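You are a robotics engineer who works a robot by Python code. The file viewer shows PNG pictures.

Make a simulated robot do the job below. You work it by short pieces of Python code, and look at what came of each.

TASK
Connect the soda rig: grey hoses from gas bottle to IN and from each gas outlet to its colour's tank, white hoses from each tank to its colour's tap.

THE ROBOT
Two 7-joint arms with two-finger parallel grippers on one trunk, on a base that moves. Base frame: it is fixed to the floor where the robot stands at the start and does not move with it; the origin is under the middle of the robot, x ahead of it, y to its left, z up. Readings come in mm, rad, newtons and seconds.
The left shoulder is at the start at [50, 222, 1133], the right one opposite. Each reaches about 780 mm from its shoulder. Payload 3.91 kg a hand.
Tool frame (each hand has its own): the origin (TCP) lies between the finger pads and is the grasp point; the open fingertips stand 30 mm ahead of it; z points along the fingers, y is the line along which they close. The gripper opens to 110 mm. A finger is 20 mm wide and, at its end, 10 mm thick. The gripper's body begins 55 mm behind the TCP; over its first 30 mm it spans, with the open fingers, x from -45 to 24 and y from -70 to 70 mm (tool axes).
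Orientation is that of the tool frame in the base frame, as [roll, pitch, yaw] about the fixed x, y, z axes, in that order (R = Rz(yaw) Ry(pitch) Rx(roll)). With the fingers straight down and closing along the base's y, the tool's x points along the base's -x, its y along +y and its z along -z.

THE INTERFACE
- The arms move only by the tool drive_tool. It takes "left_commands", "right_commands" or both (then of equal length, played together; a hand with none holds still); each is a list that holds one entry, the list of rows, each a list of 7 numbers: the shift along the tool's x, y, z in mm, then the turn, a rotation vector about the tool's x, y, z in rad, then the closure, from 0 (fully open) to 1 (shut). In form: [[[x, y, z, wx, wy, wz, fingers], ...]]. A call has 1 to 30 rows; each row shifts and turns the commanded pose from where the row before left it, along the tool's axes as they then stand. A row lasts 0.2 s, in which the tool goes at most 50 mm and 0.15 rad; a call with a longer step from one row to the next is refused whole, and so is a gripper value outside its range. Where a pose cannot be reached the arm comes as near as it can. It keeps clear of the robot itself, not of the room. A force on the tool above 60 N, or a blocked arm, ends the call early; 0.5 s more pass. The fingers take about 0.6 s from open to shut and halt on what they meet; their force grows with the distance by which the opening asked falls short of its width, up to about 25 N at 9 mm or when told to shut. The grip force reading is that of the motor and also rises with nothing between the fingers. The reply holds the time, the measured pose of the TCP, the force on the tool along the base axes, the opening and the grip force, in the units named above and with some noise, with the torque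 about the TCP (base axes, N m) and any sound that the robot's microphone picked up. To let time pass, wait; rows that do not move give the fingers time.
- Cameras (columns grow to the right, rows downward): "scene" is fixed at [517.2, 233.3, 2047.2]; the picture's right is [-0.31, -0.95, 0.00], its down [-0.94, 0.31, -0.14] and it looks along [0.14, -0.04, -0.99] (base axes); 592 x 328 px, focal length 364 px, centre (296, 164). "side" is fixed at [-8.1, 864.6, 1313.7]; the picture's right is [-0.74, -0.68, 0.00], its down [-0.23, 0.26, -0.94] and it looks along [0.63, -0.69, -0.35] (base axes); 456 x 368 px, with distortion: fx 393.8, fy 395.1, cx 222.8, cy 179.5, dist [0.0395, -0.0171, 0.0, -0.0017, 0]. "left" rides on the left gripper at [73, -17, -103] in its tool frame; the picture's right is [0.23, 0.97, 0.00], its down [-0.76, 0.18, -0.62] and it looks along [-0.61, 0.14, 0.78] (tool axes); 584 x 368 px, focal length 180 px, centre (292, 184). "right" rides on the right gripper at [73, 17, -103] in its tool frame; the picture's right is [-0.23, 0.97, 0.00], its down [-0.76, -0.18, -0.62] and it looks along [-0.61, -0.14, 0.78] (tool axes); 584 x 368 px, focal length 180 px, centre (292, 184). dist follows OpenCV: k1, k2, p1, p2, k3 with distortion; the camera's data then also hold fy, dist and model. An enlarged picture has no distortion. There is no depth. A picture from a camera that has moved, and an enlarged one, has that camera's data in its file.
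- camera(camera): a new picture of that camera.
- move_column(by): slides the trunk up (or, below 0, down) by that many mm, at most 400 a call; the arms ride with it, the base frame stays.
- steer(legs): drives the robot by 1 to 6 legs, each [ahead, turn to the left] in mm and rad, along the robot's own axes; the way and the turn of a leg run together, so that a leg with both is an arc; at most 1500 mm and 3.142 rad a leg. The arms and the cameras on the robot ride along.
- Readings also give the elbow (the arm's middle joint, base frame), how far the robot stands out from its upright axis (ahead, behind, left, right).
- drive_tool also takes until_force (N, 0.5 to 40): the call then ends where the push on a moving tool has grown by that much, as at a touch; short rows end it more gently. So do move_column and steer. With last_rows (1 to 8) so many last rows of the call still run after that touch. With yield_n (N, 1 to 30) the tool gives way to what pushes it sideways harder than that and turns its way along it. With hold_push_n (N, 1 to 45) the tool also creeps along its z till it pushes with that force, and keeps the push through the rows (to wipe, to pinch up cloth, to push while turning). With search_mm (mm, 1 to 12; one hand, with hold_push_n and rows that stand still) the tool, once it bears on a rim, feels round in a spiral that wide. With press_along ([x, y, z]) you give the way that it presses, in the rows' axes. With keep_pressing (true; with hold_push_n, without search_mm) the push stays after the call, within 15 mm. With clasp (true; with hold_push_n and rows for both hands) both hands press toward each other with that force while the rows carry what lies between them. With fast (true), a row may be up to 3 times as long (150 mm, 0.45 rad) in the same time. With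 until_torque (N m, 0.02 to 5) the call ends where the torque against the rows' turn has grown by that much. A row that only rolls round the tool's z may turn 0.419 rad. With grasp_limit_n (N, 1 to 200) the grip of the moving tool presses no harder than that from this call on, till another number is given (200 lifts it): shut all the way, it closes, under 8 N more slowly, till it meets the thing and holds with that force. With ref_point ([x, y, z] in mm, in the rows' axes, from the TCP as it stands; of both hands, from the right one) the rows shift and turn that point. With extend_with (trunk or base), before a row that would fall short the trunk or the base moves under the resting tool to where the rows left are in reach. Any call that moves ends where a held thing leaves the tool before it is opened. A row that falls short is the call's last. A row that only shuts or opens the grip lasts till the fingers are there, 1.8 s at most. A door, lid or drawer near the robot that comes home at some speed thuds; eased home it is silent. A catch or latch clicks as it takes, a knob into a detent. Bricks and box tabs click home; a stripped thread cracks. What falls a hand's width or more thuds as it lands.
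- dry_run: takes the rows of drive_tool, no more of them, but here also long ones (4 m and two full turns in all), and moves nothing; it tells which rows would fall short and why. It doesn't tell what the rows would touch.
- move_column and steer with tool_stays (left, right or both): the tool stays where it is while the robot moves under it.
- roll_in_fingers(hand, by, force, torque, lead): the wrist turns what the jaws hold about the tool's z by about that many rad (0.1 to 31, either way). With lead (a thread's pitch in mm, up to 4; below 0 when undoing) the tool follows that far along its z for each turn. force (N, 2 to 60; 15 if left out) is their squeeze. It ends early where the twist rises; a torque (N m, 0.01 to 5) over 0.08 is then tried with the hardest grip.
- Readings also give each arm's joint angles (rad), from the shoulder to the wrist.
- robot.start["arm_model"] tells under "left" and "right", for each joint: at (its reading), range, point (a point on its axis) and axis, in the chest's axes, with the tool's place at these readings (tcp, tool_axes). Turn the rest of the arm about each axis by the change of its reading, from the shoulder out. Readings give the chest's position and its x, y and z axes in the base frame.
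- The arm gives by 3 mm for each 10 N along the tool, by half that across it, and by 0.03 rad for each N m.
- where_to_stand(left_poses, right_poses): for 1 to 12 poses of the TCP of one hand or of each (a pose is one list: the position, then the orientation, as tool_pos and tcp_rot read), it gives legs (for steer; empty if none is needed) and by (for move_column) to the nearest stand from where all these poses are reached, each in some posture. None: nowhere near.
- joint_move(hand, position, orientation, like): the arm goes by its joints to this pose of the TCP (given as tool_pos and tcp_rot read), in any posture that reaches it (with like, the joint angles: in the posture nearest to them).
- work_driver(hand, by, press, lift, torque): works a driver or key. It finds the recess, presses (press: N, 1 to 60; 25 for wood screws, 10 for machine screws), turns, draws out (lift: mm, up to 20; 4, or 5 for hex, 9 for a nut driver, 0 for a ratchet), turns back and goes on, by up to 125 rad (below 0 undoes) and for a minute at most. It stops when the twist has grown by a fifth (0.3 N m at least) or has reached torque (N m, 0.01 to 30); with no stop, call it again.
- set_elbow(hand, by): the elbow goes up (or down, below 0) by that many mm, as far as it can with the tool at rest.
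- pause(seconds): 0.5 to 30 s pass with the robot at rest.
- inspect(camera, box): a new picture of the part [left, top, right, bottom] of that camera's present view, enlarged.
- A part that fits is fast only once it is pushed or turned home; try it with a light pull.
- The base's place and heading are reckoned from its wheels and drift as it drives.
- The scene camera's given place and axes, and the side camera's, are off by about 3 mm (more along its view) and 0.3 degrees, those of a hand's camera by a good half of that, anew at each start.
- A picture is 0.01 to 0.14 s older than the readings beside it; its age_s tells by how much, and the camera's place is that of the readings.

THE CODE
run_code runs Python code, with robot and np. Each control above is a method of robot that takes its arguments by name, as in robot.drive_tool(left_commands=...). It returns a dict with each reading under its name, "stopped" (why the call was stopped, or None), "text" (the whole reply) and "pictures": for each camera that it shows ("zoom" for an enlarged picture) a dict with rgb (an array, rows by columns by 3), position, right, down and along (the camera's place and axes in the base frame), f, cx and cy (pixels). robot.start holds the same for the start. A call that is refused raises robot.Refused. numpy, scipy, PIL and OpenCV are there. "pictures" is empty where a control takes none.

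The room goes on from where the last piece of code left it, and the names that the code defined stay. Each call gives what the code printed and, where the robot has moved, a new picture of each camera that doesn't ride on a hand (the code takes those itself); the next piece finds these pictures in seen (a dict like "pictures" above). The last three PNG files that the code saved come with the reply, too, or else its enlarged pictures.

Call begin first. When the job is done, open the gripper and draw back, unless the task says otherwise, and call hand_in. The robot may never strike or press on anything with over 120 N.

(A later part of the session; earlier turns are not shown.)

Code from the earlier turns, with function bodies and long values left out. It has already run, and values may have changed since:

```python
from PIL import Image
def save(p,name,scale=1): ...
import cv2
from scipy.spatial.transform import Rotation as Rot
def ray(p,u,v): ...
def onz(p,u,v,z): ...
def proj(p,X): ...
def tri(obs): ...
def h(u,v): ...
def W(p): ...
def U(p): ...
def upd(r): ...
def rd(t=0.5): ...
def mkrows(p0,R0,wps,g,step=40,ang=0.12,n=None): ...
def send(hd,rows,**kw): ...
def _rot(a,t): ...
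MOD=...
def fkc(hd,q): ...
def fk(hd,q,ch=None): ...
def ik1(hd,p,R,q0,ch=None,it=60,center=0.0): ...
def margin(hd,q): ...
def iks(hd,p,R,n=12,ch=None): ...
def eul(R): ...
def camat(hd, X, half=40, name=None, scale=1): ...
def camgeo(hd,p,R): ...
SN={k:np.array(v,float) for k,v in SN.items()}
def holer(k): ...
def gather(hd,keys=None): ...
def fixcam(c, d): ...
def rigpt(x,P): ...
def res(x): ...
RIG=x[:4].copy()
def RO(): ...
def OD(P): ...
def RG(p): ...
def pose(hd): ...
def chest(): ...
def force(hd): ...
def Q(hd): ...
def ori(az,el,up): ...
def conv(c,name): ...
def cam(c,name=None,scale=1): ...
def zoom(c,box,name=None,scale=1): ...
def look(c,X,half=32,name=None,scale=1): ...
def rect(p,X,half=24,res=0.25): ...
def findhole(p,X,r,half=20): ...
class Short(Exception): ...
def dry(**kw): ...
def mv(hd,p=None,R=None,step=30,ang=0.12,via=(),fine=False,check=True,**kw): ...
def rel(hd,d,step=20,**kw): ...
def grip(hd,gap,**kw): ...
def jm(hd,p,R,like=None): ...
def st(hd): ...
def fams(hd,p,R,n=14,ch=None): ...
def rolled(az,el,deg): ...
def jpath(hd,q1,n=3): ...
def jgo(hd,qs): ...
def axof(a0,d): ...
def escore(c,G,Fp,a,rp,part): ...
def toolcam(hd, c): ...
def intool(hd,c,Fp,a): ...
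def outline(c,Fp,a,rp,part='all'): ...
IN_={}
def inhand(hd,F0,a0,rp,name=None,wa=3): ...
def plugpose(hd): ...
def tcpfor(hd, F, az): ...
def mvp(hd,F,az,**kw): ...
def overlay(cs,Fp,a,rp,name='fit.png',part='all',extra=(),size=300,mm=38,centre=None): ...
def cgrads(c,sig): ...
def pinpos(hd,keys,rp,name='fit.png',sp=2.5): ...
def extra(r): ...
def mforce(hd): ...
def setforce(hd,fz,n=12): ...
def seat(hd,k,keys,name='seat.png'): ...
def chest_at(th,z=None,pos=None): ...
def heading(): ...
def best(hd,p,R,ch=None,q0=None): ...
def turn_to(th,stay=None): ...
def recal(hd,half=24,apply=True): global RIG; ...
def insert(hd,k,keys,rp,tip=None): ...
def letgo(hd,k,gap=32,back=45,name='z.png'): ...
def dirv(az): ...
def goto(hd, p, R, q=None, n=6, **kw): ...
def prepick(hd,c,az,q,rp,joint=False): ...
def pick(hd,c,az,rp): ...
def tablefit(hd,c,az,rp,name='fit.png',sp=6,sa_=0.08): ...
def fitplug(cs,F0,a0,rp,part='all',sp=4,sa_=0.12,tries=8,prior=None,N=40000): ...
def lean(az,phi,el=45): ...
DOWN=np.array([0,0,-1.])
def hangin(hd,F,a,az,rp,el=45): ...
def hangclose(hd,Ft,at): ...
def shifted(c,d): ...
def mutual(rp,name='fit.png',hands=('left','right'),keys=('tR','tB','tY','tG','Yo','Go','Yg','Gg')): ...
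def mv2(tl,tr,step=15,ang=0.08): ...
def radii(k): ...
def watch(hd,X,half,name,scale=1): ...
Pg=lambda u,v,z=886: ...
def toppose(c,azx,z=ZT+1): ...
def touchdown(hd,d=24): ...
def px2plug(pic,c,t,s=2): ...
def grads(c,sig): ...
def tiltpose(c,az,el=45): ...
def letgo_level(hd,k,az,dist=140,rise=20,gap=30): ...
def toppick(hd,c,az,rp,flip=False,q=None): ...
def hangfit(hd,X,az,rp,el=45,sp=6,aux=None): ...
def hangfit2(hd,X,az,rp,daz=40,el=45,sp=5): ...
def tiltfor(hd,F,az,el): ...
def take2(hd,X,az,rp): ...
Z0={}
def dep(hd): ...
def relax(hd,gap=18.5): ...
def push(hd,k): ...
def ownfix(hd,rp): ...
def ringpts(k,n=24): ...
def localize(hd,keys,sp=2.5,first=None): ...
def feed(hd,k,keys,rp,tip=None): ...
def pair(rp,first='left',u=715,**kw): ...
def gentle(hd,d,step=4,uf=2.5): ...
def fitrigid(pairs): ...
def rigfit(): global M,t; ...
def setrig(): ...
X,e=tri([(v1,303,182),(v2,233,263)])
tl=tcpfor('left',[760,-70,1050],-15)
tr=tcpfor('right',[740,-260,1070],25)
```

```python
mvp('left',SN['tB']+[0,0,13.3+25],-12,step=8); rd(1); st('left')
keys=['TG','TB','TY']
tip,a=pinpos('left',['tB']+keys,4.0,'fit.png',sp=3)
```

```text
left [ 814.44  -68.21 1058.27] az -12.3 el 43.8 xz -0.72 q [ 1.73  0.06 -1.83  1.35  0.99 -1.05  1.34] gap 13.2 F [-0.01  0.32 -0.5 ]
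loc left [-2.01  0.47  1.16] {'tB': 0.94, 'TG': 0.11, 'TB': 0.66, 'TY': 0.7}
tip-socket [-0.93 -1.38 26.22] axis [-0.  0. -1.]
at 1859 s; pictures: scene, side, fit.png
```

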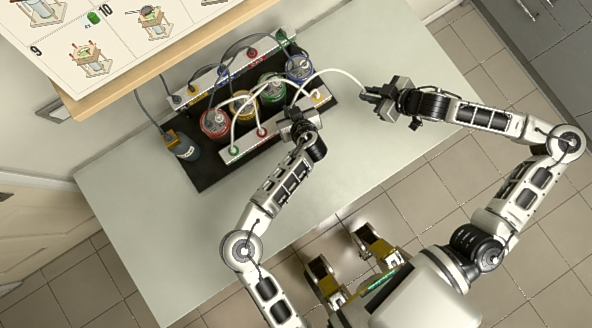

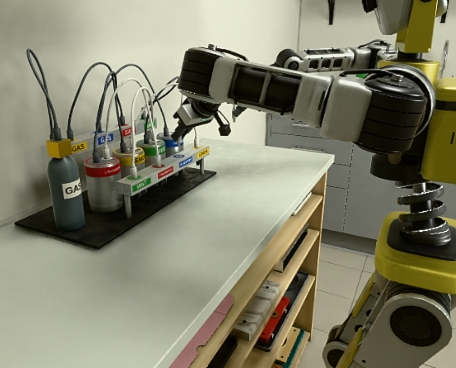

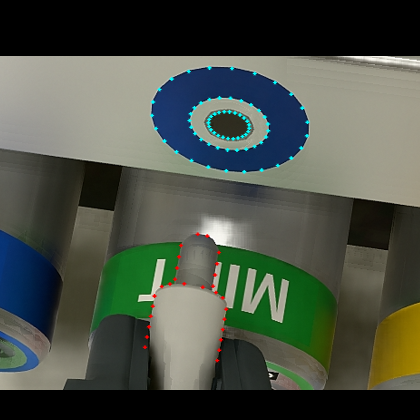

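```python
feed('left','tB',['TB','TY'],4.0,tip); sn=push('left','tB')
watch('left',SN['tB']+[0,0,12],36,'z.png',1)
```

```text
loc left [-1.77 -0.36  1.87] {'tB': 0.92, 'TB': 0.52, 'TY': 0.71}
tip-socket [-1.38 -1.43  7.75] axis [-0.  0. -1.]
loc left [-0.82 -0.67  1.37] {'tB': 0.95, 'TB': 0.46, 'TY': 0.69}
tip-socket [0.41 0.57 7.53] axis [-0.  0. -1.]
touch at depth 9.3 None
9.3/4 9.4/7 9.4/8 9.5/10 9.7/11 13.6/10['snap'] 13.0/11 13.1/14 lat [-1.19  1.07]
snap True depth 12.9 [ 0.67 -0.09  0.68]
at 1877 s; pictures: scene, side, f1.png, z.png
```

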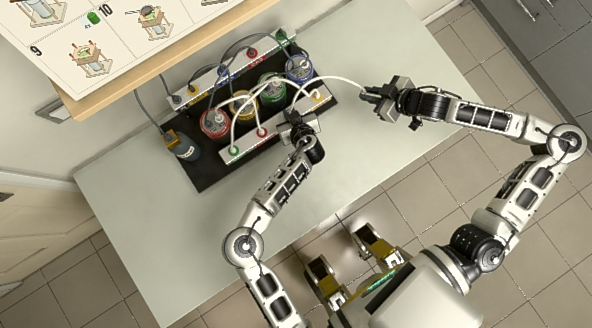

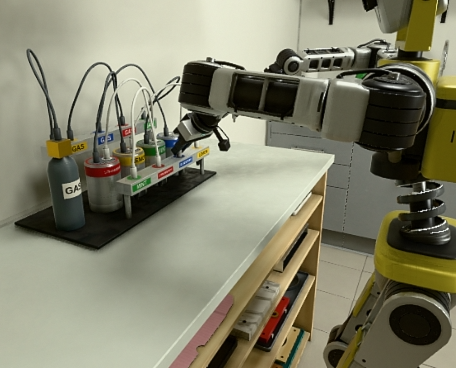

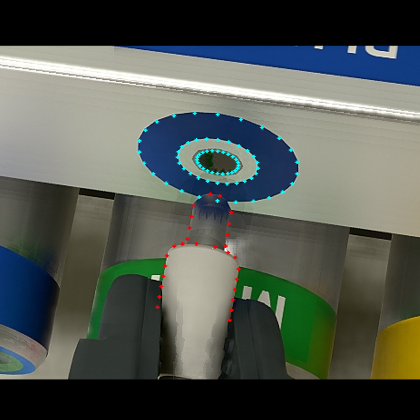

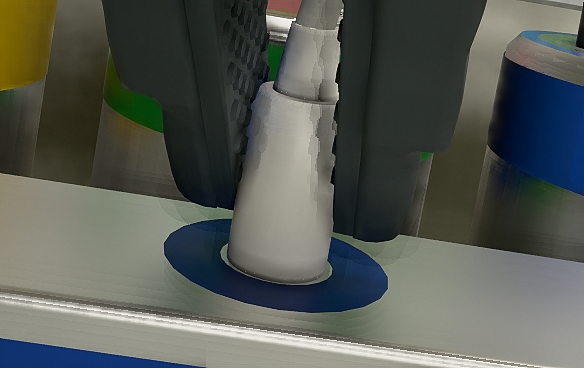

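```python
grip('left',32); rd(0.5)
gentle('left',-60*dirv(-12)+[0,0,8]); gentle('left',[-50,20,20]); st('left')
v1=look('scene',[870,-130,1100],50,'s.png',1)
```

```text
left [ 706.64  -34.22 1046.17] az -12.4 el 43.9 xz -0.72 q [ 1.76  0.22 -1.85  1.89  0.83 -1.27  1.68] gap 32.0 F [ 1.06  0.42 -0.3 ]
at 1888 s; pictures: scene, side, s.png
```

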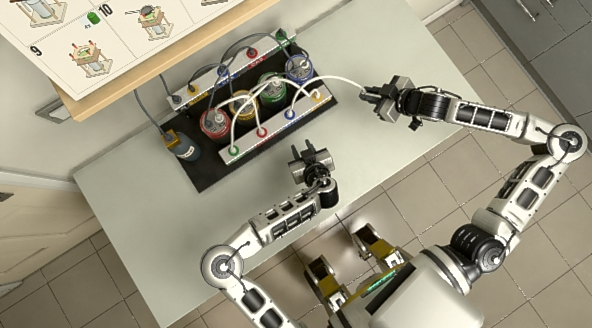

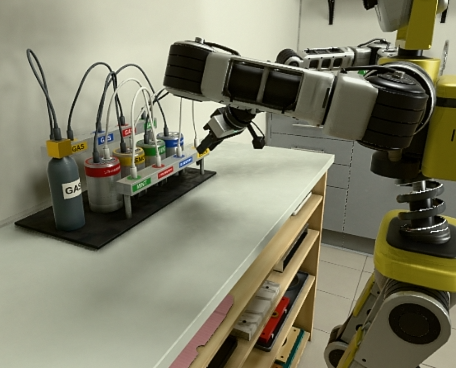

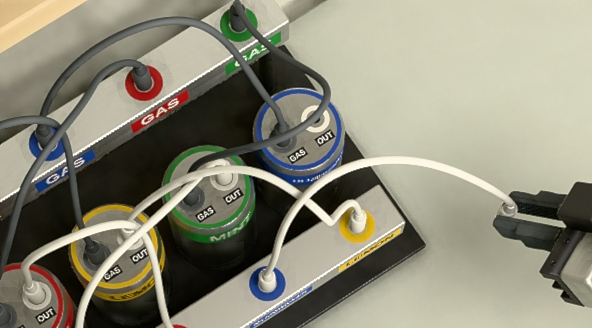

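```python
mv('left',[640,60,1150],ori(-35,30,False),step=15); rd(1)
vl=look('left',[900,-150,1110],70,'l.png',1)
vr=look('right',[900,-150,1090],75,'r.png',1)
v2=look('side',[900,-150,1110],55,'s2.png',1)
st('left')
```

```text
left [ 640.62   59.03 1149.67] az -34.8 el 30.2 xz -0.86 q [ 1.98  0.85 -1.79  2.42  0.81 -0.94  1.33] gap 32.0 F [ 0.41  0.71 -0.5 ]
at 1892 s; pictures: scene, side, l.png, r.png, s2.png
```

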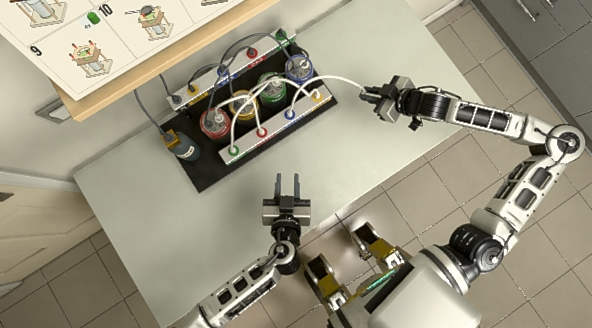

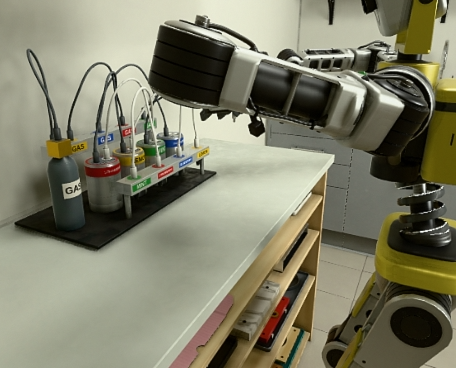

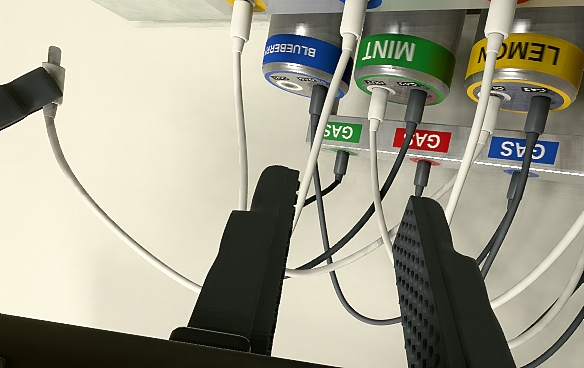

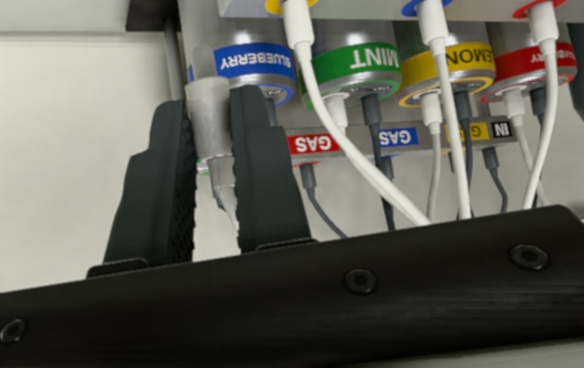

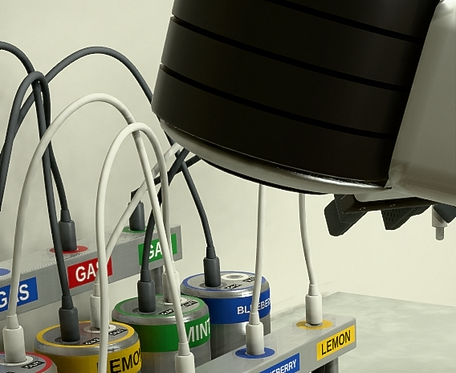

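```python
for a_ in (55,65,75,85):
    for dz in (0,45):
        p,R=tcpfor('right',SN['Bo']+[0,0,dz],a_); q=best('right',p,R); print(a_,dz,np.round(p),q)
print(MOD['right']['rg'])
```

```text
55 0 [ 911. -205. 1049.] [ 1.26  0.42 -0.71  0.74  1.42 -1.25 -0.9 ]
55 45 [ 911. -205. 1094.] [ 1.35  0.42 -0.73  0.73  1.44 -1.31 -0.86]
65 0 [ 914. -207. 1049.] [ 1.44  0.25 -0.53  0.24  1.33 -1.38 -1.32]
65 45 [ 914. -207. 1094.] [ 1.53  0.25 -0.55  0.22  1.33 -1.44 -1.27]
75 0 [ 917. -208. 1049.] None
75 45 [ 917. -208. 1094.] None
85 0 [ 921. -209. 1049.] None
85 45 [ 921. -209. 1094.] None
[[-1.15  2.97]
 [-0.4   2.57]
 [-2.57  2.57]
 [ 0.03  2.51]
 [-2.86  2.86]
 [-2.01  2.01]
 [-3.    3.  ]]
at 1892 s; pictures: none, as the robot has not moved
```

```python
for th in (15,25,35):
    ch=chest_at(th)
    print('th',th,'hold',best('right',*pose('right'),ch=ch))
    for a_ in (60,70,80):
        for dz in (0,):
            p,R=tcpfor('right',SN['Bo']+[0,0,dz],a_); q=best('right',p,R,ch=ch); print('  ',a_,dz,np.round(p),q)
```

```text
th 15 hold [ 1.07  1.82 -1.    2.23  1.43 -0.8   0.37]
   60 0 [ 912. -206. 1049.] [ 1.05  0.89 -0.63  1.08  1.61 -1.26 -0.85]
   70 0 [ 915. -207. 1049.] [ 1.14  0.8  -0.61  0.85  1.62 -1.43 -1.11]
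   80 0 [ 919. -208. 1049.] [ 1.3   0.66 -0.57  0.5   1.53 -1.6  -1.41]
th 25 hold [ 1.3   2.15 -1.26  2.3   1.52 -0.75  0.25]
   60 0 [ 912. -206. 1049.] [ 0.79  1.24 -0.54  1.26  1.81 -1.15 -0.82]
   70 0 [ 915. -207. 1049.] [ 0.88  1.13 -0.49  1.07  1.79 -1.36 -1.05]
   80 0 [ 919. -208. 1049.] [ 1.04  1.02 -0.53  0.84  1.75 -1.55 -1.28]
th 35 hold [ 1.57  2.44 -1.42  2.33  1.59 -0.89  0.08]
   60 0 [ 912. -206. 1049.] [ 1.14  1.66 -1.24  1.38  2.26 -0.9  -0.98]
   70 0 [ 915. -207. 1049.] [ 0.94  1.58 -1.01  1.21  2.33 -1.1  -1.2 ]
   80 0 [ 919. -208. 1049.] [ 0.68  1.41 -0.53  1.    2.15 -1.39 -1.33]
at 1892 s; pictures: none, as the robot has not moved
```

```python
mv('left',[600,200,1200],ori(-20,40,False),step=20)
mvp('right',[770,-285,1085],45,step=10); st('right')
turn_to(20,'right'); rd(1); st('right'); st('left')
d,V=localize('right',['TB','Bo','tY','tB','TG'],5)
```

```text
right [ 755.29 -297.28 1117.07] az 43.4 el 43.8 xz -0.72 q [ 1.93  1.24 -1.87  1.68  2.01 -0.85 -0.48] gap 13.7 F [-0.11  0.34 -0.1 ]
turn None 19.7 [ 227.63    3.52 1196.57]
right [ 753.81 -301.33 1117.97] az 43.2 el 43.7 xz -0.72 q [ 2.03  1.86 -1.74  1.91  1.83 -1.12 -0.42] gap 13.7 F [ 0.74  1.14 -0.5 ]
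left [ 509.33  313.69 1200.37] az -0.5 el 39.8 xz -0.77 q [ 2.33  1.32 -1.74  2.49  1.46 -1.19  0.94] gap 32.0 F [-0.14  0.25  0.  ]
loc right [-0.36  2.93  1.37] {'TB': 0.54, 'Bo': 0.72, 'tY': 0.44, 'tB': 0.44, 'TG': 0.17}
at 1900 s; pictures: scene, side, 2714_zoom.png, 2715_zoom.png, 2716_zoom.png
```

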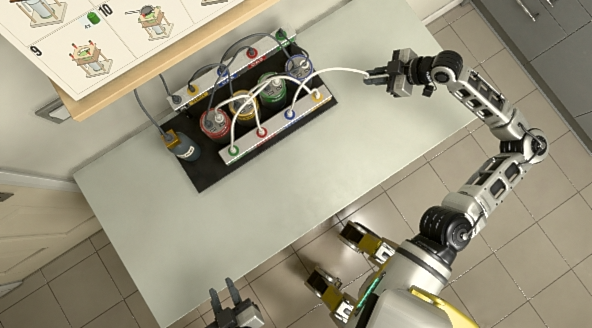

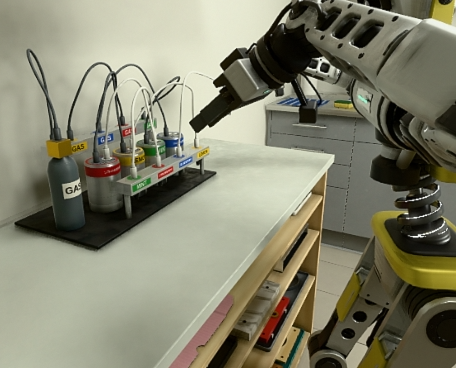

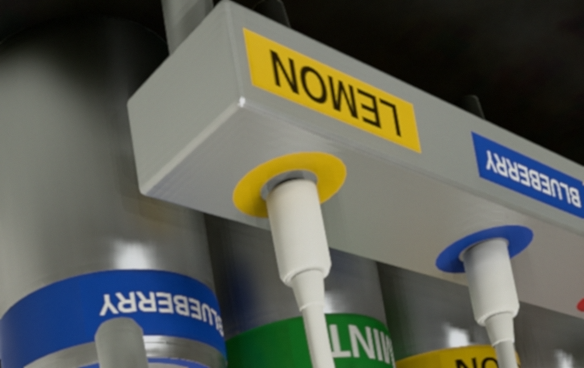

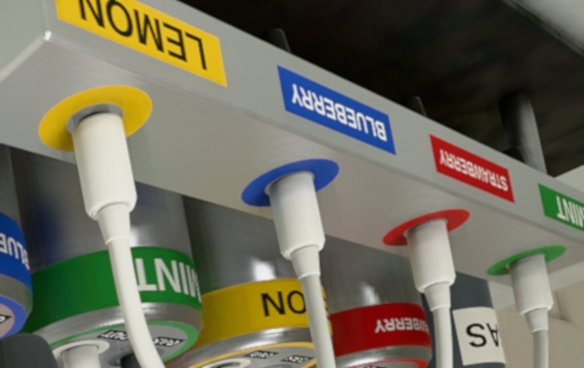

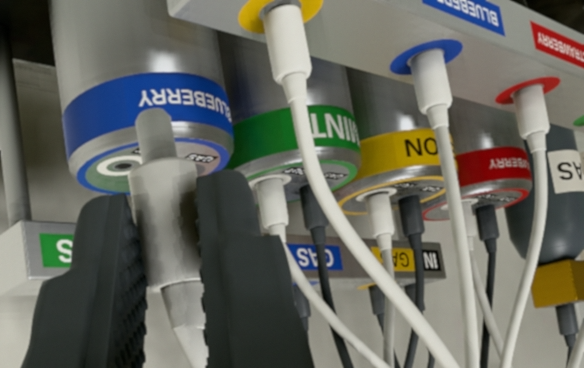

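```python
RIG[:2]-=(Rot.from_euler('z',RIG[3]).as_matrix()@d)[:2]
p,R=tcpfor('right',[895,-268,1080],68)
r=mv('right',p,R,via=[tcpfor('right',[835,-290,1090],56)],step=8,ang=0.05,until_force=4); print(r['stopped']); rd(1); st('right')
v1=look('scene',[890,-170,1100],50,'s.png',1); v2=look('side',[900,-170,1110],50,'s2.png',1); vr=look('right',SN['Bo']+[0,0,30],60,'r.png',1)
```

```text
None
right [ 886.25 -285.58 1111.17] az 66.6 el 43.7 xz -0.72 q [ 1.84  1.26 -1.8   0.98  2.36 -1.29 -1.22] gap 13.7 F [-1.63  0.47  0.  ]
at 1907 s; pictures: scene, side, s.png, s2.png, r.png
```

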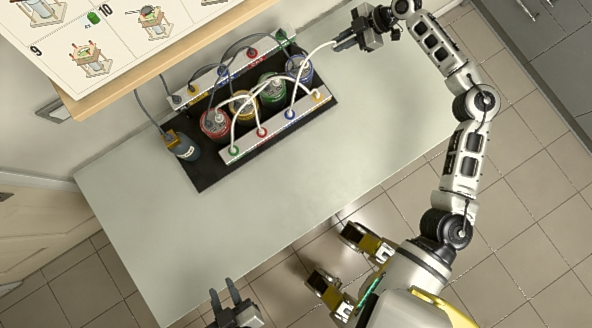

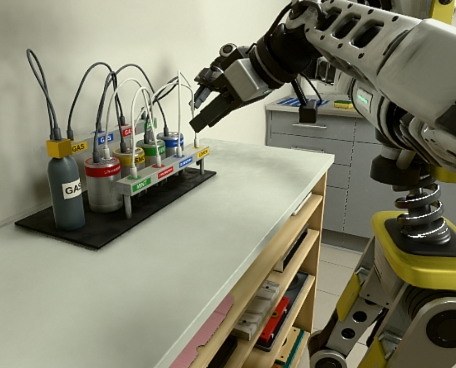

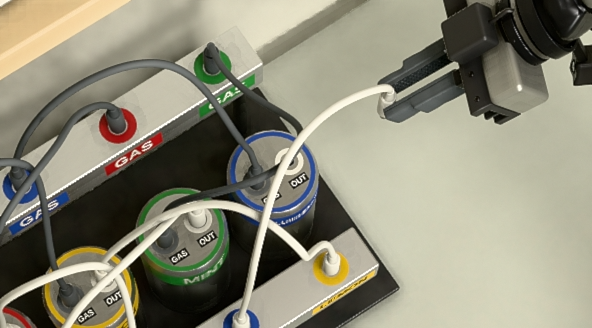

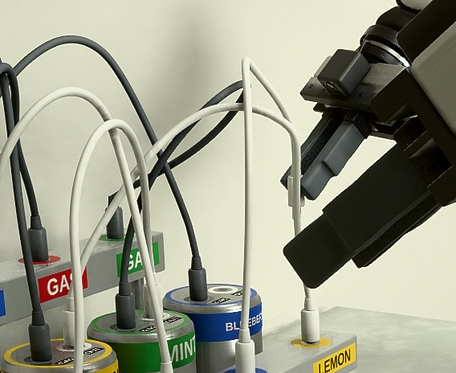

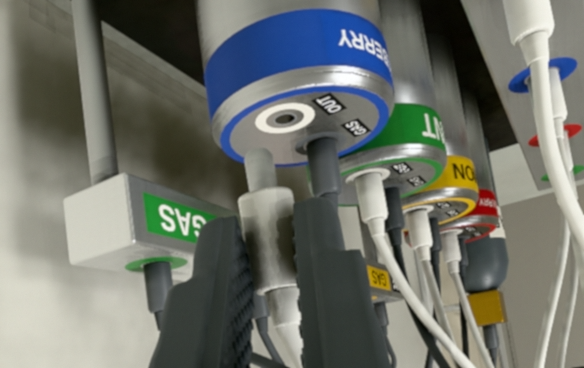

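```python
p,R=tcpfor('right',SN['Bo']+[0,0,13.3+24],68)
r=mv('right',p,R,step=5,ang=0.03,until_force=3); print(r['stopped']); rd(1); st('right'); print(mforce('right'))
tip,a=pinpos('right',['Bo','TB'],4.0,'fit.png',sp=3)
v1=look('scene',[890,-170,1100],50,'s.png',1); v2=look('side',[900,-170,1110],50,'s2.png',1)
```

```text
None
right [ 915.61 -206.93 1086.67] az 66.5 el 43.7 xz -0.72 q [ 1.78  1.11 -1.85  1.    2.41 -1.11 -1.15] gap 13.7 F [-0.14 -0.48  0.  ]
[ 0.01 -0.28 -0.51]
loc right [-0.64 -1.17  1.43] {'Bo': 0.86, 'TB': 0.77}
tip-socket [-0.47 -1.26 24.41] axis [ 0. -0. -1.]
at 1913 s; pictures: scene, side, fit.png, s.png, s2.png
```

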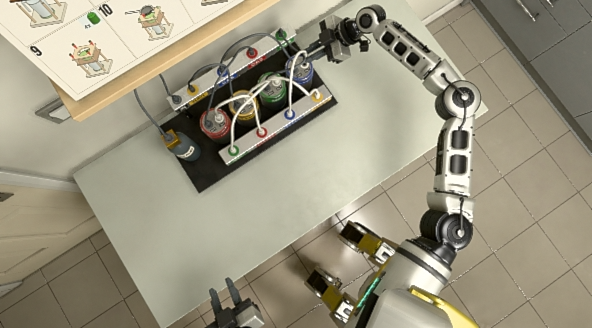

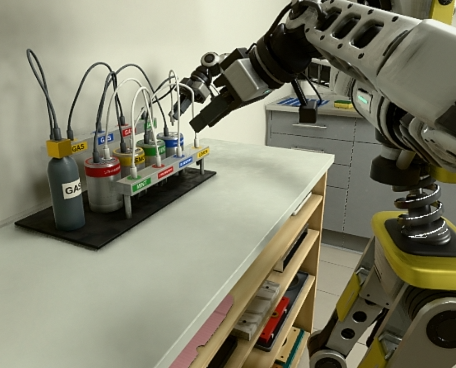

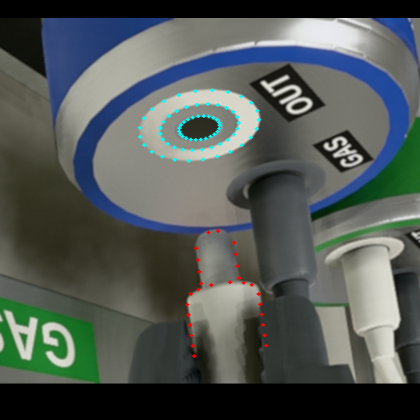

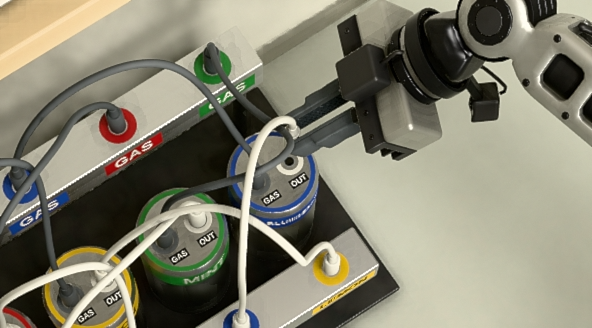

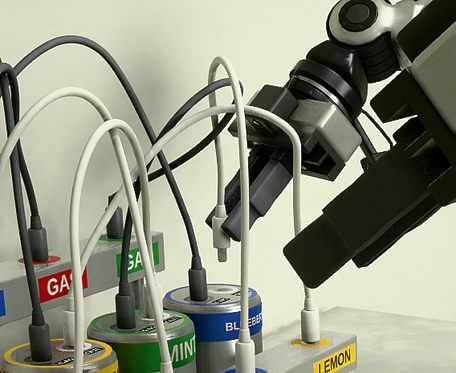

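```python
feed('right','Bo',['TB'],4.0,tip); sn=push('right','Bo')
watch('right',SN['Bo']+[0,0,12],36,'z.png',1)
v1=look('scene',[890,-170,1100],50,'s.png',1)
```

```text
loc right [-0.96 -0.03  0.81] {'Bo': 0.67, 'TB': 0.72}
tip-socket [0.03 0.38 8.01] axis [-0.  0. -1.]
touch at depth 8.2 None
8.3/3 8.4/7 8.6/8 7.4/10 9.3/13 12.2/10['snap'] 14.0/10 14.1/12 14.2/16 lat [-1.95  0.25]
snap True depth 13.7 [0.18 0.8  0.46]
at 1930 s; pictures: scene, side, f1.png, z.png, s.png
```

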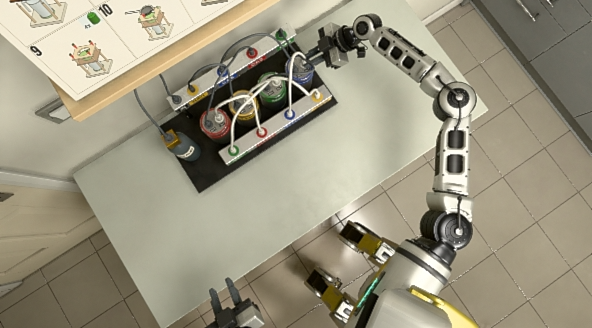

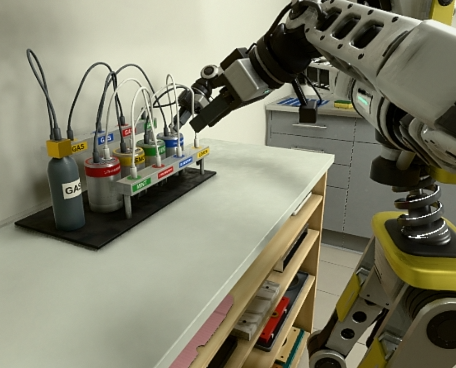

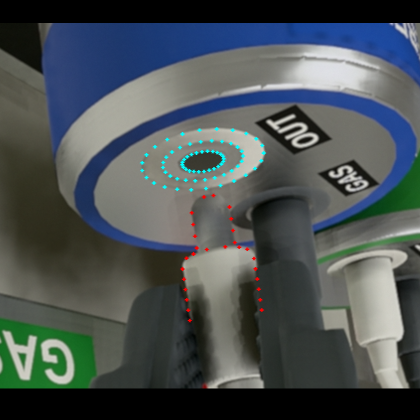

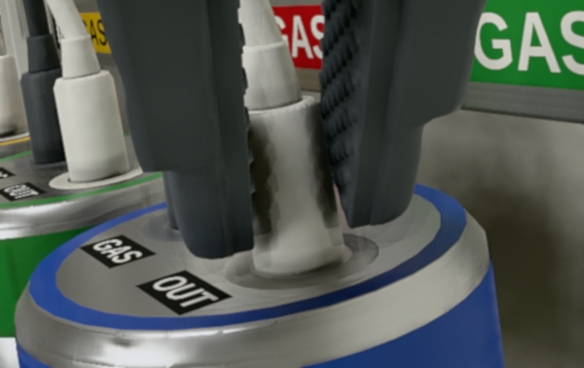

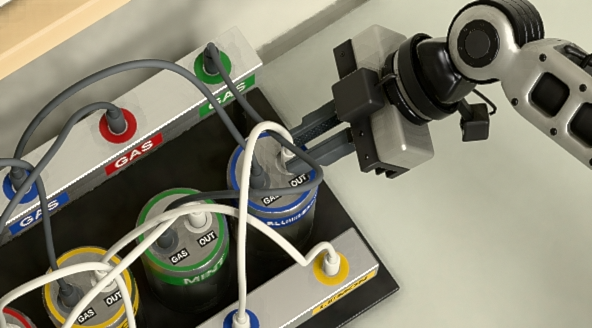

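```python
grip('right',27); rd(0.5)
gentle('right',-35*dirv(67)+[0,0,3]); v1=look('scene',[890,-170,1100],50,'s0.png',1)
gentle('right',-45*dirv(67)+[0,0,5]); rd(1); st('right')
v1=look('scene',[890,-170,1100],50,'s.png',1); watch('right',SN['Bo']+[0,20,25],55,'z.png',1)
```

```text
right [ 883.44 -281.96 1054.97] az 66.8 el 43.9 xz -0.72 q [ 1.72  1.27 -1.82  1.03  2.42 -1.17 -1.29] gap 26.5 F [ 0.58 -0.89  0.  ]
at 1940 s; pictures: scene, side, s0.png, s.png, z.png
```

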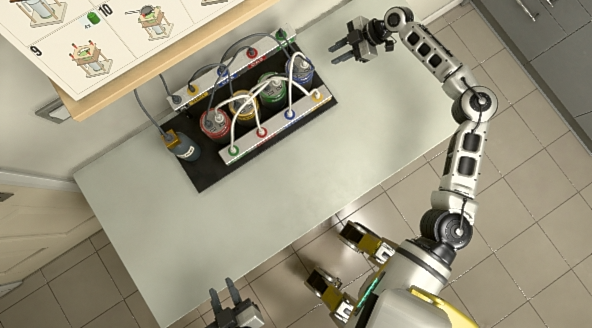

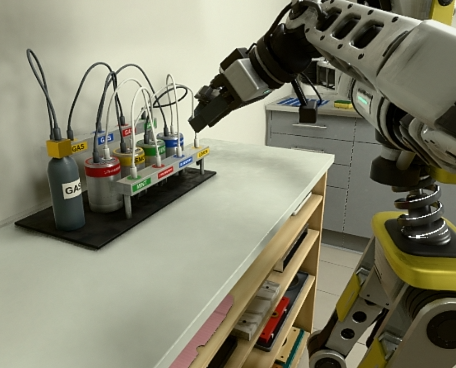

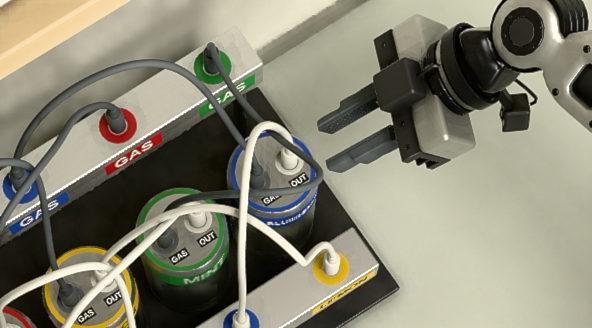

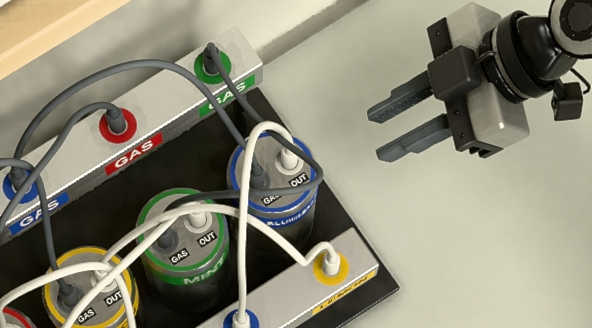

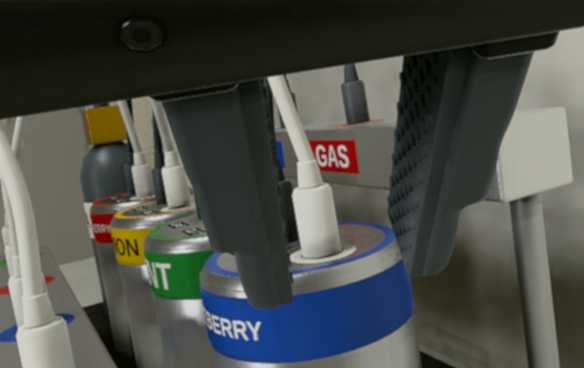

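```python
gentle('right',[-10,-20,10]); grip('right',100)
mv('right',[860,-320,1105],ori(62,35,False),step=10); rd(1)
def shots(hd,ks,name,half=20):
    ims=[]
    for k in ks:
        c_=look(hd,SN[k]+[0,0,12],half); im=np.asarray(c_['rgb']).astype(np.uint8)
        if hd in('left','right'): im=im[::-1,::-1]
        h,w=im.shape[:2]; im=np.ascontiguousarray(im[:,(w-h)//2:(w+h)//2]); im=cv2.resize(im,(300,300),interpolation=cv2.INTER_AREA)
        cv2.putText(im,k,(5,22),cv2.FONT_HERSHEY_SIMPLEX,0.7,(255,0,255),2); ims.append(im)
    while len(ims)%3: ims.append(np.zeros((300,300,3),np.uint8))
    Image.fromarray(np.vstack([np.hstack(ims[i:i+3]) for i in range(0,len(ims),3)])).save(name)
shots('right',['Bo','Bg','gG','tY','tB','Go'],'a.png',26)
watch('right',[920,-120,1060],110,'z.png',1.5)
```

```text
at 1945 s; pictures: scene, side, a.png, z.png
```

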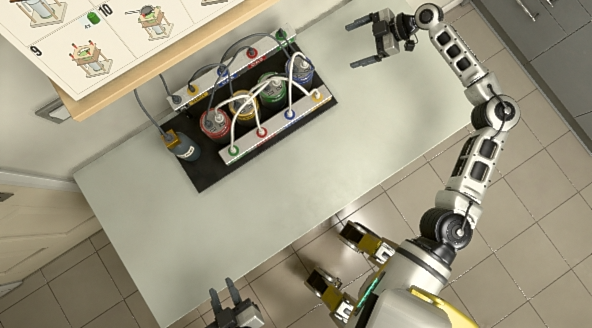

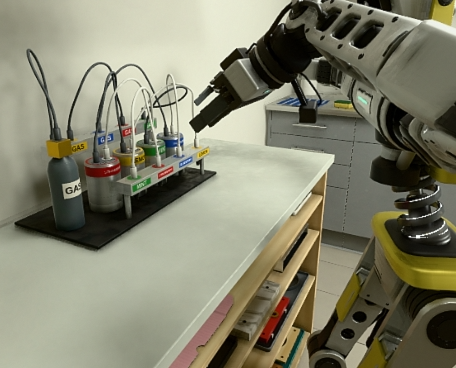

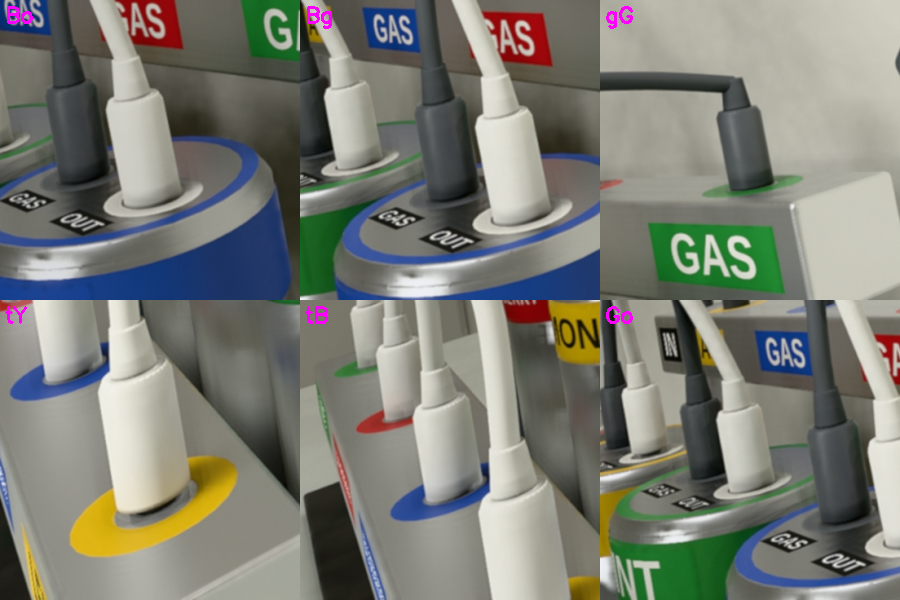

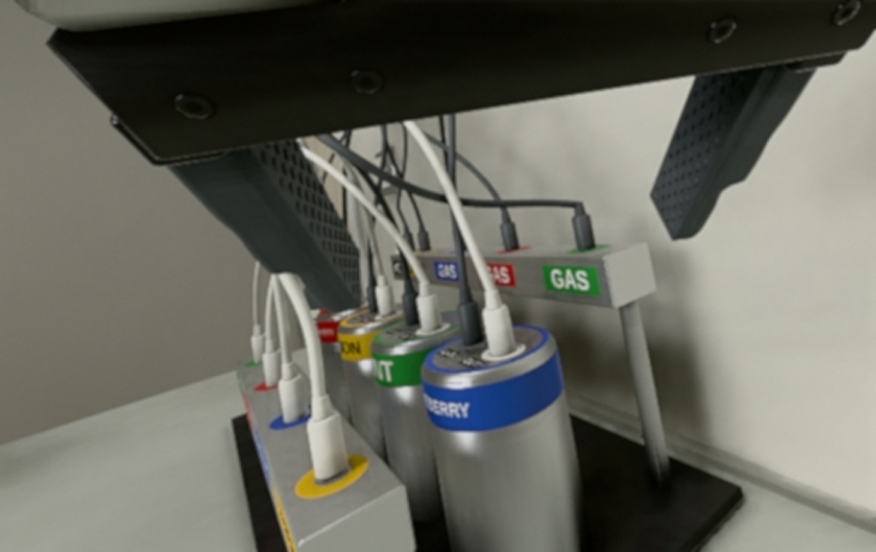

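```python
mv('right',[760,-270,1040],ori(40,35,False),via=[([800,-320,1080],ori(50,35,False))],step=10); rd(1); st('right')
shots('right',['tY','tB','tR'],'a.png',26)
seat('right','tY',['tY','tB','TB'],'s1.png'); seat('right','tB',['tB','tY','TB'],'s2.png')
```

```text
right [ 759.36 -270.24 1040.17] az 40.2 el 34.7 xz -0.82 q [ 1.65  1.89 -1.77  2.01  1.87 -0.54 -0.46] gap 100.0 F [0.81 0.29 0.2 ]
loc right [ 1.27 -1.98  2.32] {'tY': 0.65, 'tB': 0.37, 'TB': 0.26}
tY seat gap 2.1 0.62 0.4
loc right [ 1.19 -2.1   2.34] {'tB': 0.37, 'tY': 0.66, 'TB': 0.26}
tB seat gap -1.8 0.35 0.6
at 1949 s; pictures: scene, side, a.png, s1.png, s2.png
```

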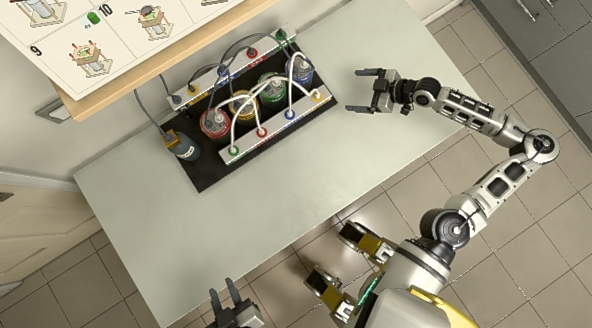

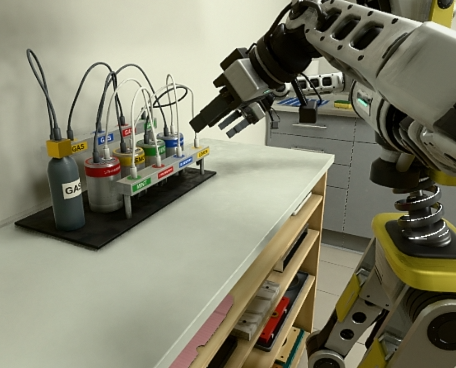

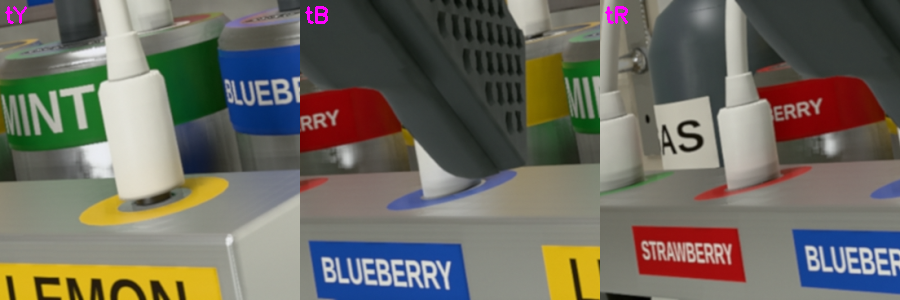

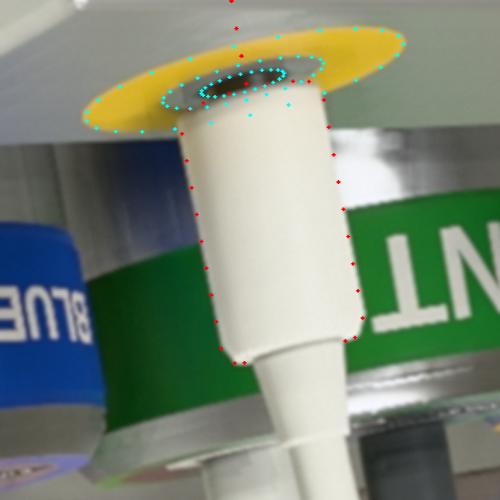

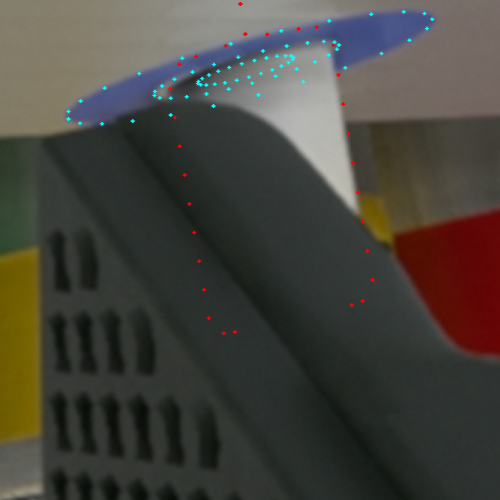

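```python
d,V=localize('right',['tY','TB','tB'],2.5)
RIG[:2]-=(Rot.from_euler('z',RIG[3]).as_matrix()@d)[:2]
IN_['right']=(np.array([14.5,0,33.5]),np.array([.707,0,.707]))
grip('right',34)
p,R=tcpfor('right',SN['tY']+[0,0,2-1.5],40)
mv('right',p-45*dirv(40),R,step=8); rd(0.5)
gentle('right',p-pose('right')[0]-12*dirv(40)); rd(0.5)
d,V=localize('right',['tY','TB'],2)
v=look('right',SN['tY']+[0,0,12]-d,40)
F,a,s_=fitplug([v],SN['tY']-d+[0,0,2],DOWN,4.0,'front',sp=1,sa_=0.01,prior=lambda G,b:10*np.sum((b-DOWN)**2)+0.02*np.sum((G-SN['tY']+d-[0,0,2])**2))
print(F+d-SN['tY'],s_,intool('right',v,F,a)); overlay([v],F,a,4.0,'f2.png',size=330)
```

```text
loc right [ 1.28 -1.97  2.31] {'tY': 0.66, 'TB': 0.26, 'tB': 0.37}
loc right [-0.9   1.39  0.95] {'tY': 0.56}
[0.01 0.24 2.55] 0.5331366479404069 (array([ 2.88, -1.28, 41.6 ]), array([ 0.71, -0.02,  0.71]))
at 1956 s; pictures: scene, side, f2.png
```

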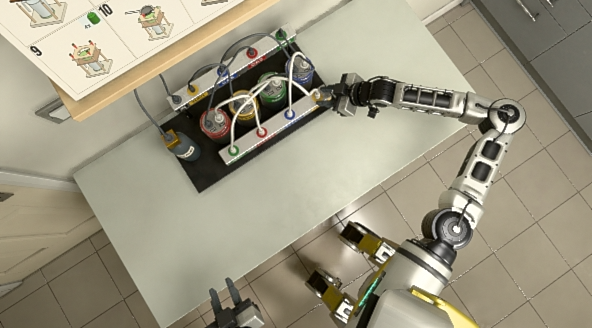

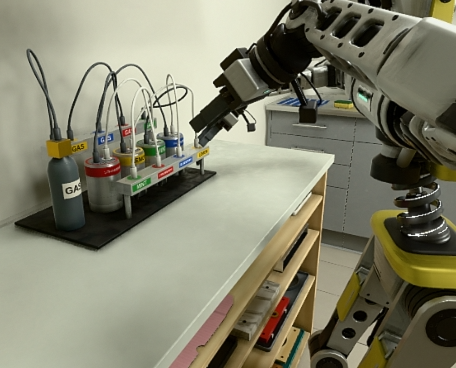

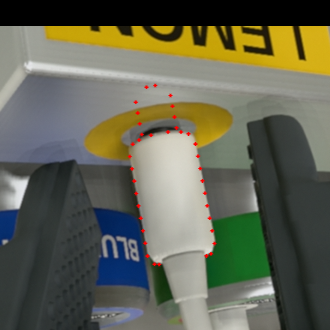

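```python
Ft,at=intool('right',v,F,a); p,R=pose('right')
gentle('right',R@(Ft-np.array([15,0,33.])),step=3); rd(0.5)
v=look('right',F-[0,0,-8],40)
F2,a2,s_=fitplug([v],F,DOWN,4.0,'front',sp=1,sa_=0.01,prior=lambda G,b:10*np.sum((b-DOWN)**2)+0.02*np.sum((G-F)**2))
Ft,at=intool('right',v,F2,a2); print(Ft,at,s_); overlay([v],F2,a2,4.0,'f2.png','front',size=330)
if abs(Ft[1])>0.7 and abs(Ft[1])<3: rel('right',pose('right')[1][:,1]*Ft[1])
g=grip('right',0); rd(0.5); print(g,mforce('right'))
f=mforce('right')
if np.linalg.norm(f[:2])>2.5: rel('right',np.r_[f[:2]*0.2,0]); rd(0.5); print(mforce('right'))
watch('right',SN['tY']+[0,0,12],36,'z.png',1)
```

```text
[17.07  0.29 34.26] [0.68 0.   0.73] 0.4048632375496889
13.1 [-0.09  0.02  0.36]
at 1960 s; pictures: scene, side, f2.png, z.png
```

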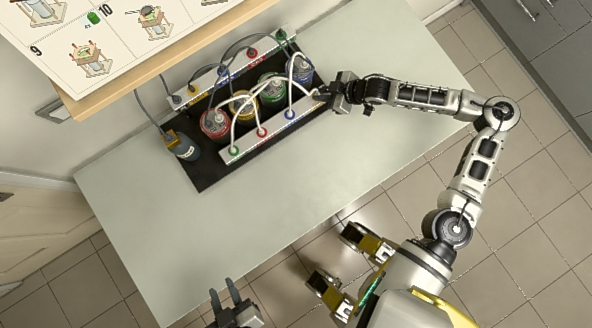

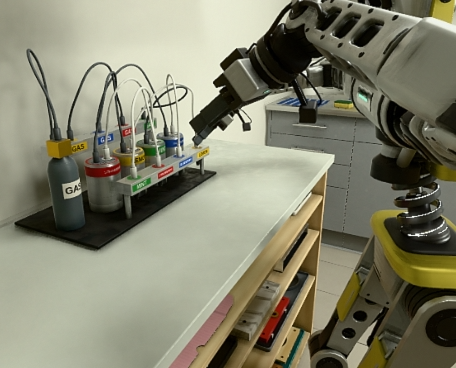

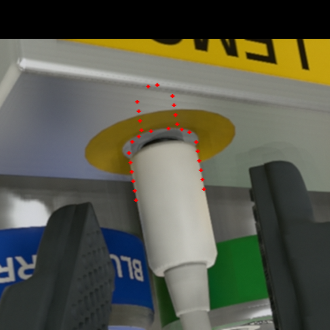

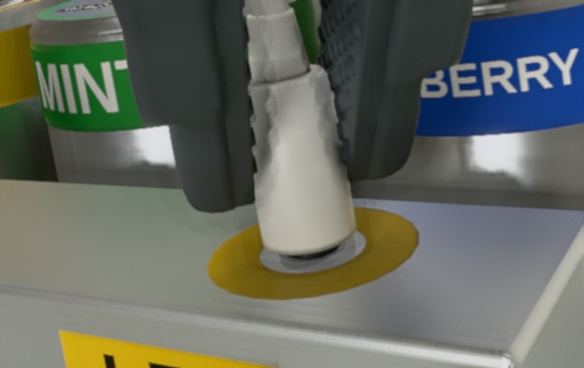

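```python
Z0['right']=pose('right')[0][2]+10.8
def repush(hd,fmax=19):
    log=[]
    for i in range(16):
        r=rel(hd,[0,0,-1.8],step=2); r2=rd(0.5); f=mforce(hd)
        hs=[x.get('heard') for x in(r,r2) if x.get('heard')]
        log.append('%.1f/%.0f%s'%(dep(hd),f[2],hs or ''))
        if f[2]>fmax: break
        if np.linalg.norm(f[:2])>3.5: rel(hd,np.r_[f[:2]*0.25,0])
    print(' '.join(log),'lat',f[:2]); setforce(hd,0.5); print('depth %.1f'%dep(hd),mforce(hd))
repush('right')
watch('right',SN['tY']+[0,0,12],36,'z.png',1)
```

```text
10.8/3 10.9/5 10.9/7 12.8/10 14.3/10 14.4/12 14.5/15 14.7/18 14.8/20 lat [ 0.24 -3.17]
depth 14.4 [1.85 1.34 1.36]
at 1972 s; pictures: scene, side, z.png
```

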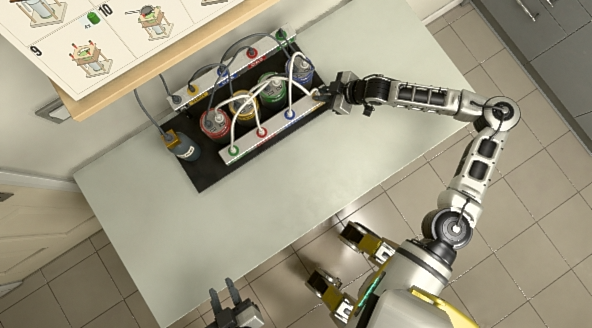

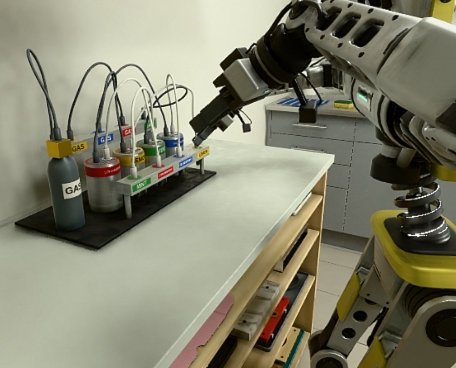

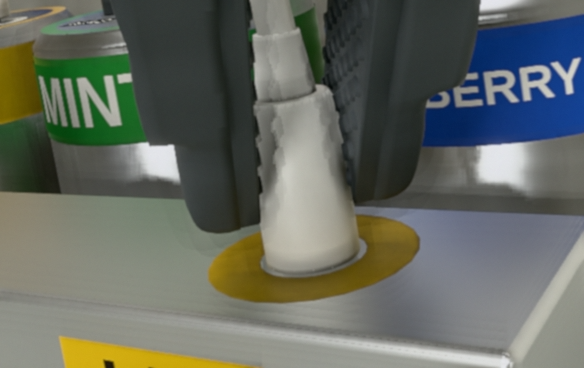

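```python
def pulltest(hd,fm=5):
    log=[]
    for i in range(8):
        rel(hd,[0,0,1.4],step=2); rd(0.5); f=mforce(hd); log.append('%.1f/%.0f'%(dep(hd),f[2]))
        if f[2]<-fm: break
    print('pull',' '.join(log))
pulltest('right',4.5); repush('right',13)
grip('right',30); rd(0.5); gentle('right',-55*dirv(40)+[0,0,6]); rd(0.5)
seat('right','tY',['tY','tB','TB'],'s1.png')
```

```text
pull 14.3/0 14.2/0 14.0/-0 12.2/-4 10.7/-4 5.7/-2 5.7/-1 2.8/-1
5.1/3 5.4/4 7.1/3 8.2/7 8.7/8 9.4/9 9.9/12 10.6/13 lat [-0.08 -0.27]
depth 10.4 [3.71 1.09 1.04]
loc right [-1.56  0.62  1.17] {'tY': 0.69, 'tB': 0.45, 'TB': 0.08}
tY seat gap 3.5 0.69 0.2
at 1995 s; pictures: scene, side, s1.png
```

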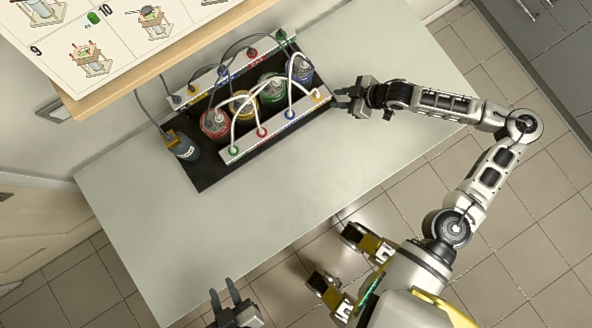

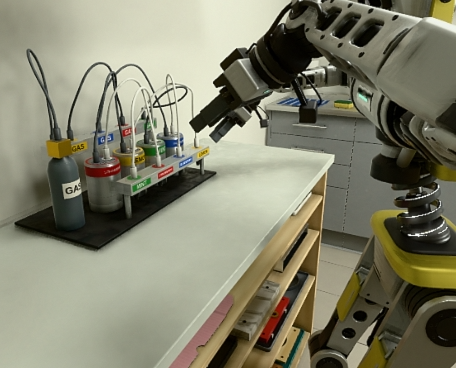

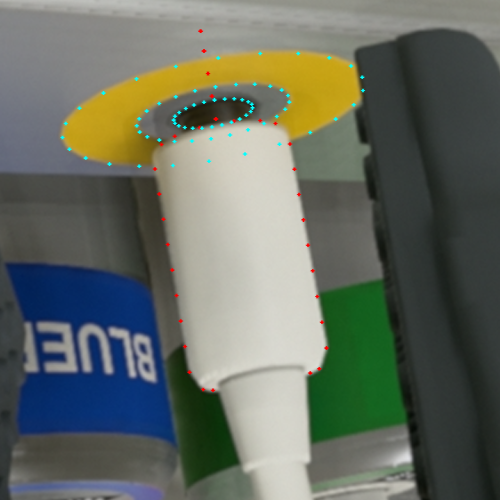

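```python
def regrab(hd,k,az,gap,keys,rp,op=32):
    d,V=localize(hd,keys,2)
    IN_[hd]=(np.array([15,0,33.]),np.array([.707,0,.707]))
    grip(hd,op)
    p,R=tcpfor(hd,SN[k]-d+[0,0,gap],az)
    gentle(hd,p-pose(hd)[0]-10*dirv(az)); rd(0.5)
    d,V=localize(hd,keys,2); F0=SN[k]-d+[0,0,gap]
    v=look(hd,F0+[0,0,12],40)
    F,a,s_=fitplug([v],F0,DOWN,rp,'front',sp=0.7,sa_=0.01,prior=lambda G,b:10*np.sum((b-DOWN)**2)+0.05*np.sum((G-F0)**2))
    Ft,at=intool(hd,v,F,a); print(F-F0,s_,Ft,at); overlay([v],F,a,rp,'f2.png','front',size=330)
    e=pose(hd)[1]@(Ft-IN_[hd][0]); print('move',e)
    if np.linalg.norm(e)>16: raise Short('far')
    gentle(hd,e,step=3); g=grip(hd,0); rd(0.5); f=mforce(hd); print(g,f)
    if np.linalg.norm(f[:2])>2.0: rel(hd,np.r_[f[:2]*0.2,0]); rd(0.5); print(mforce(hd))
    Z0[hd]=pose(hd)[0][2]+13.3-gap
regrab('right','tY',40,3.5,['tY','tB'],4.0)
sn=push('right','tY')
watch('right',SN['tY']+[0,0,12],36,'z.png',1)
```

```text
loc right [-1.7   0.44  1.25] {'tY': 0.7, 'tB': 0.44}
loc right [-1.39  0.99  1.77] {'tY': 0.73, 'tB': 0.43}
[-0.32  0.12 -0.16] 0.5476572809309879 [ 6.36  1.15 39.25] [0.74 0.03 0.67]
move [7.34 7.63 1.67]
13.4 [ 0.4  -0.08  0.37]
9.8/3 9.9/6 10.0/9 10.2/10 10.8/10['snap'] 13.4/10 13.5/14 lat [-2.09 -2.15]
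snap True depth 13.3 [2.7  0.37 1.49]
at 2014 s; pictures: scene, side, f2.png, z.png
```

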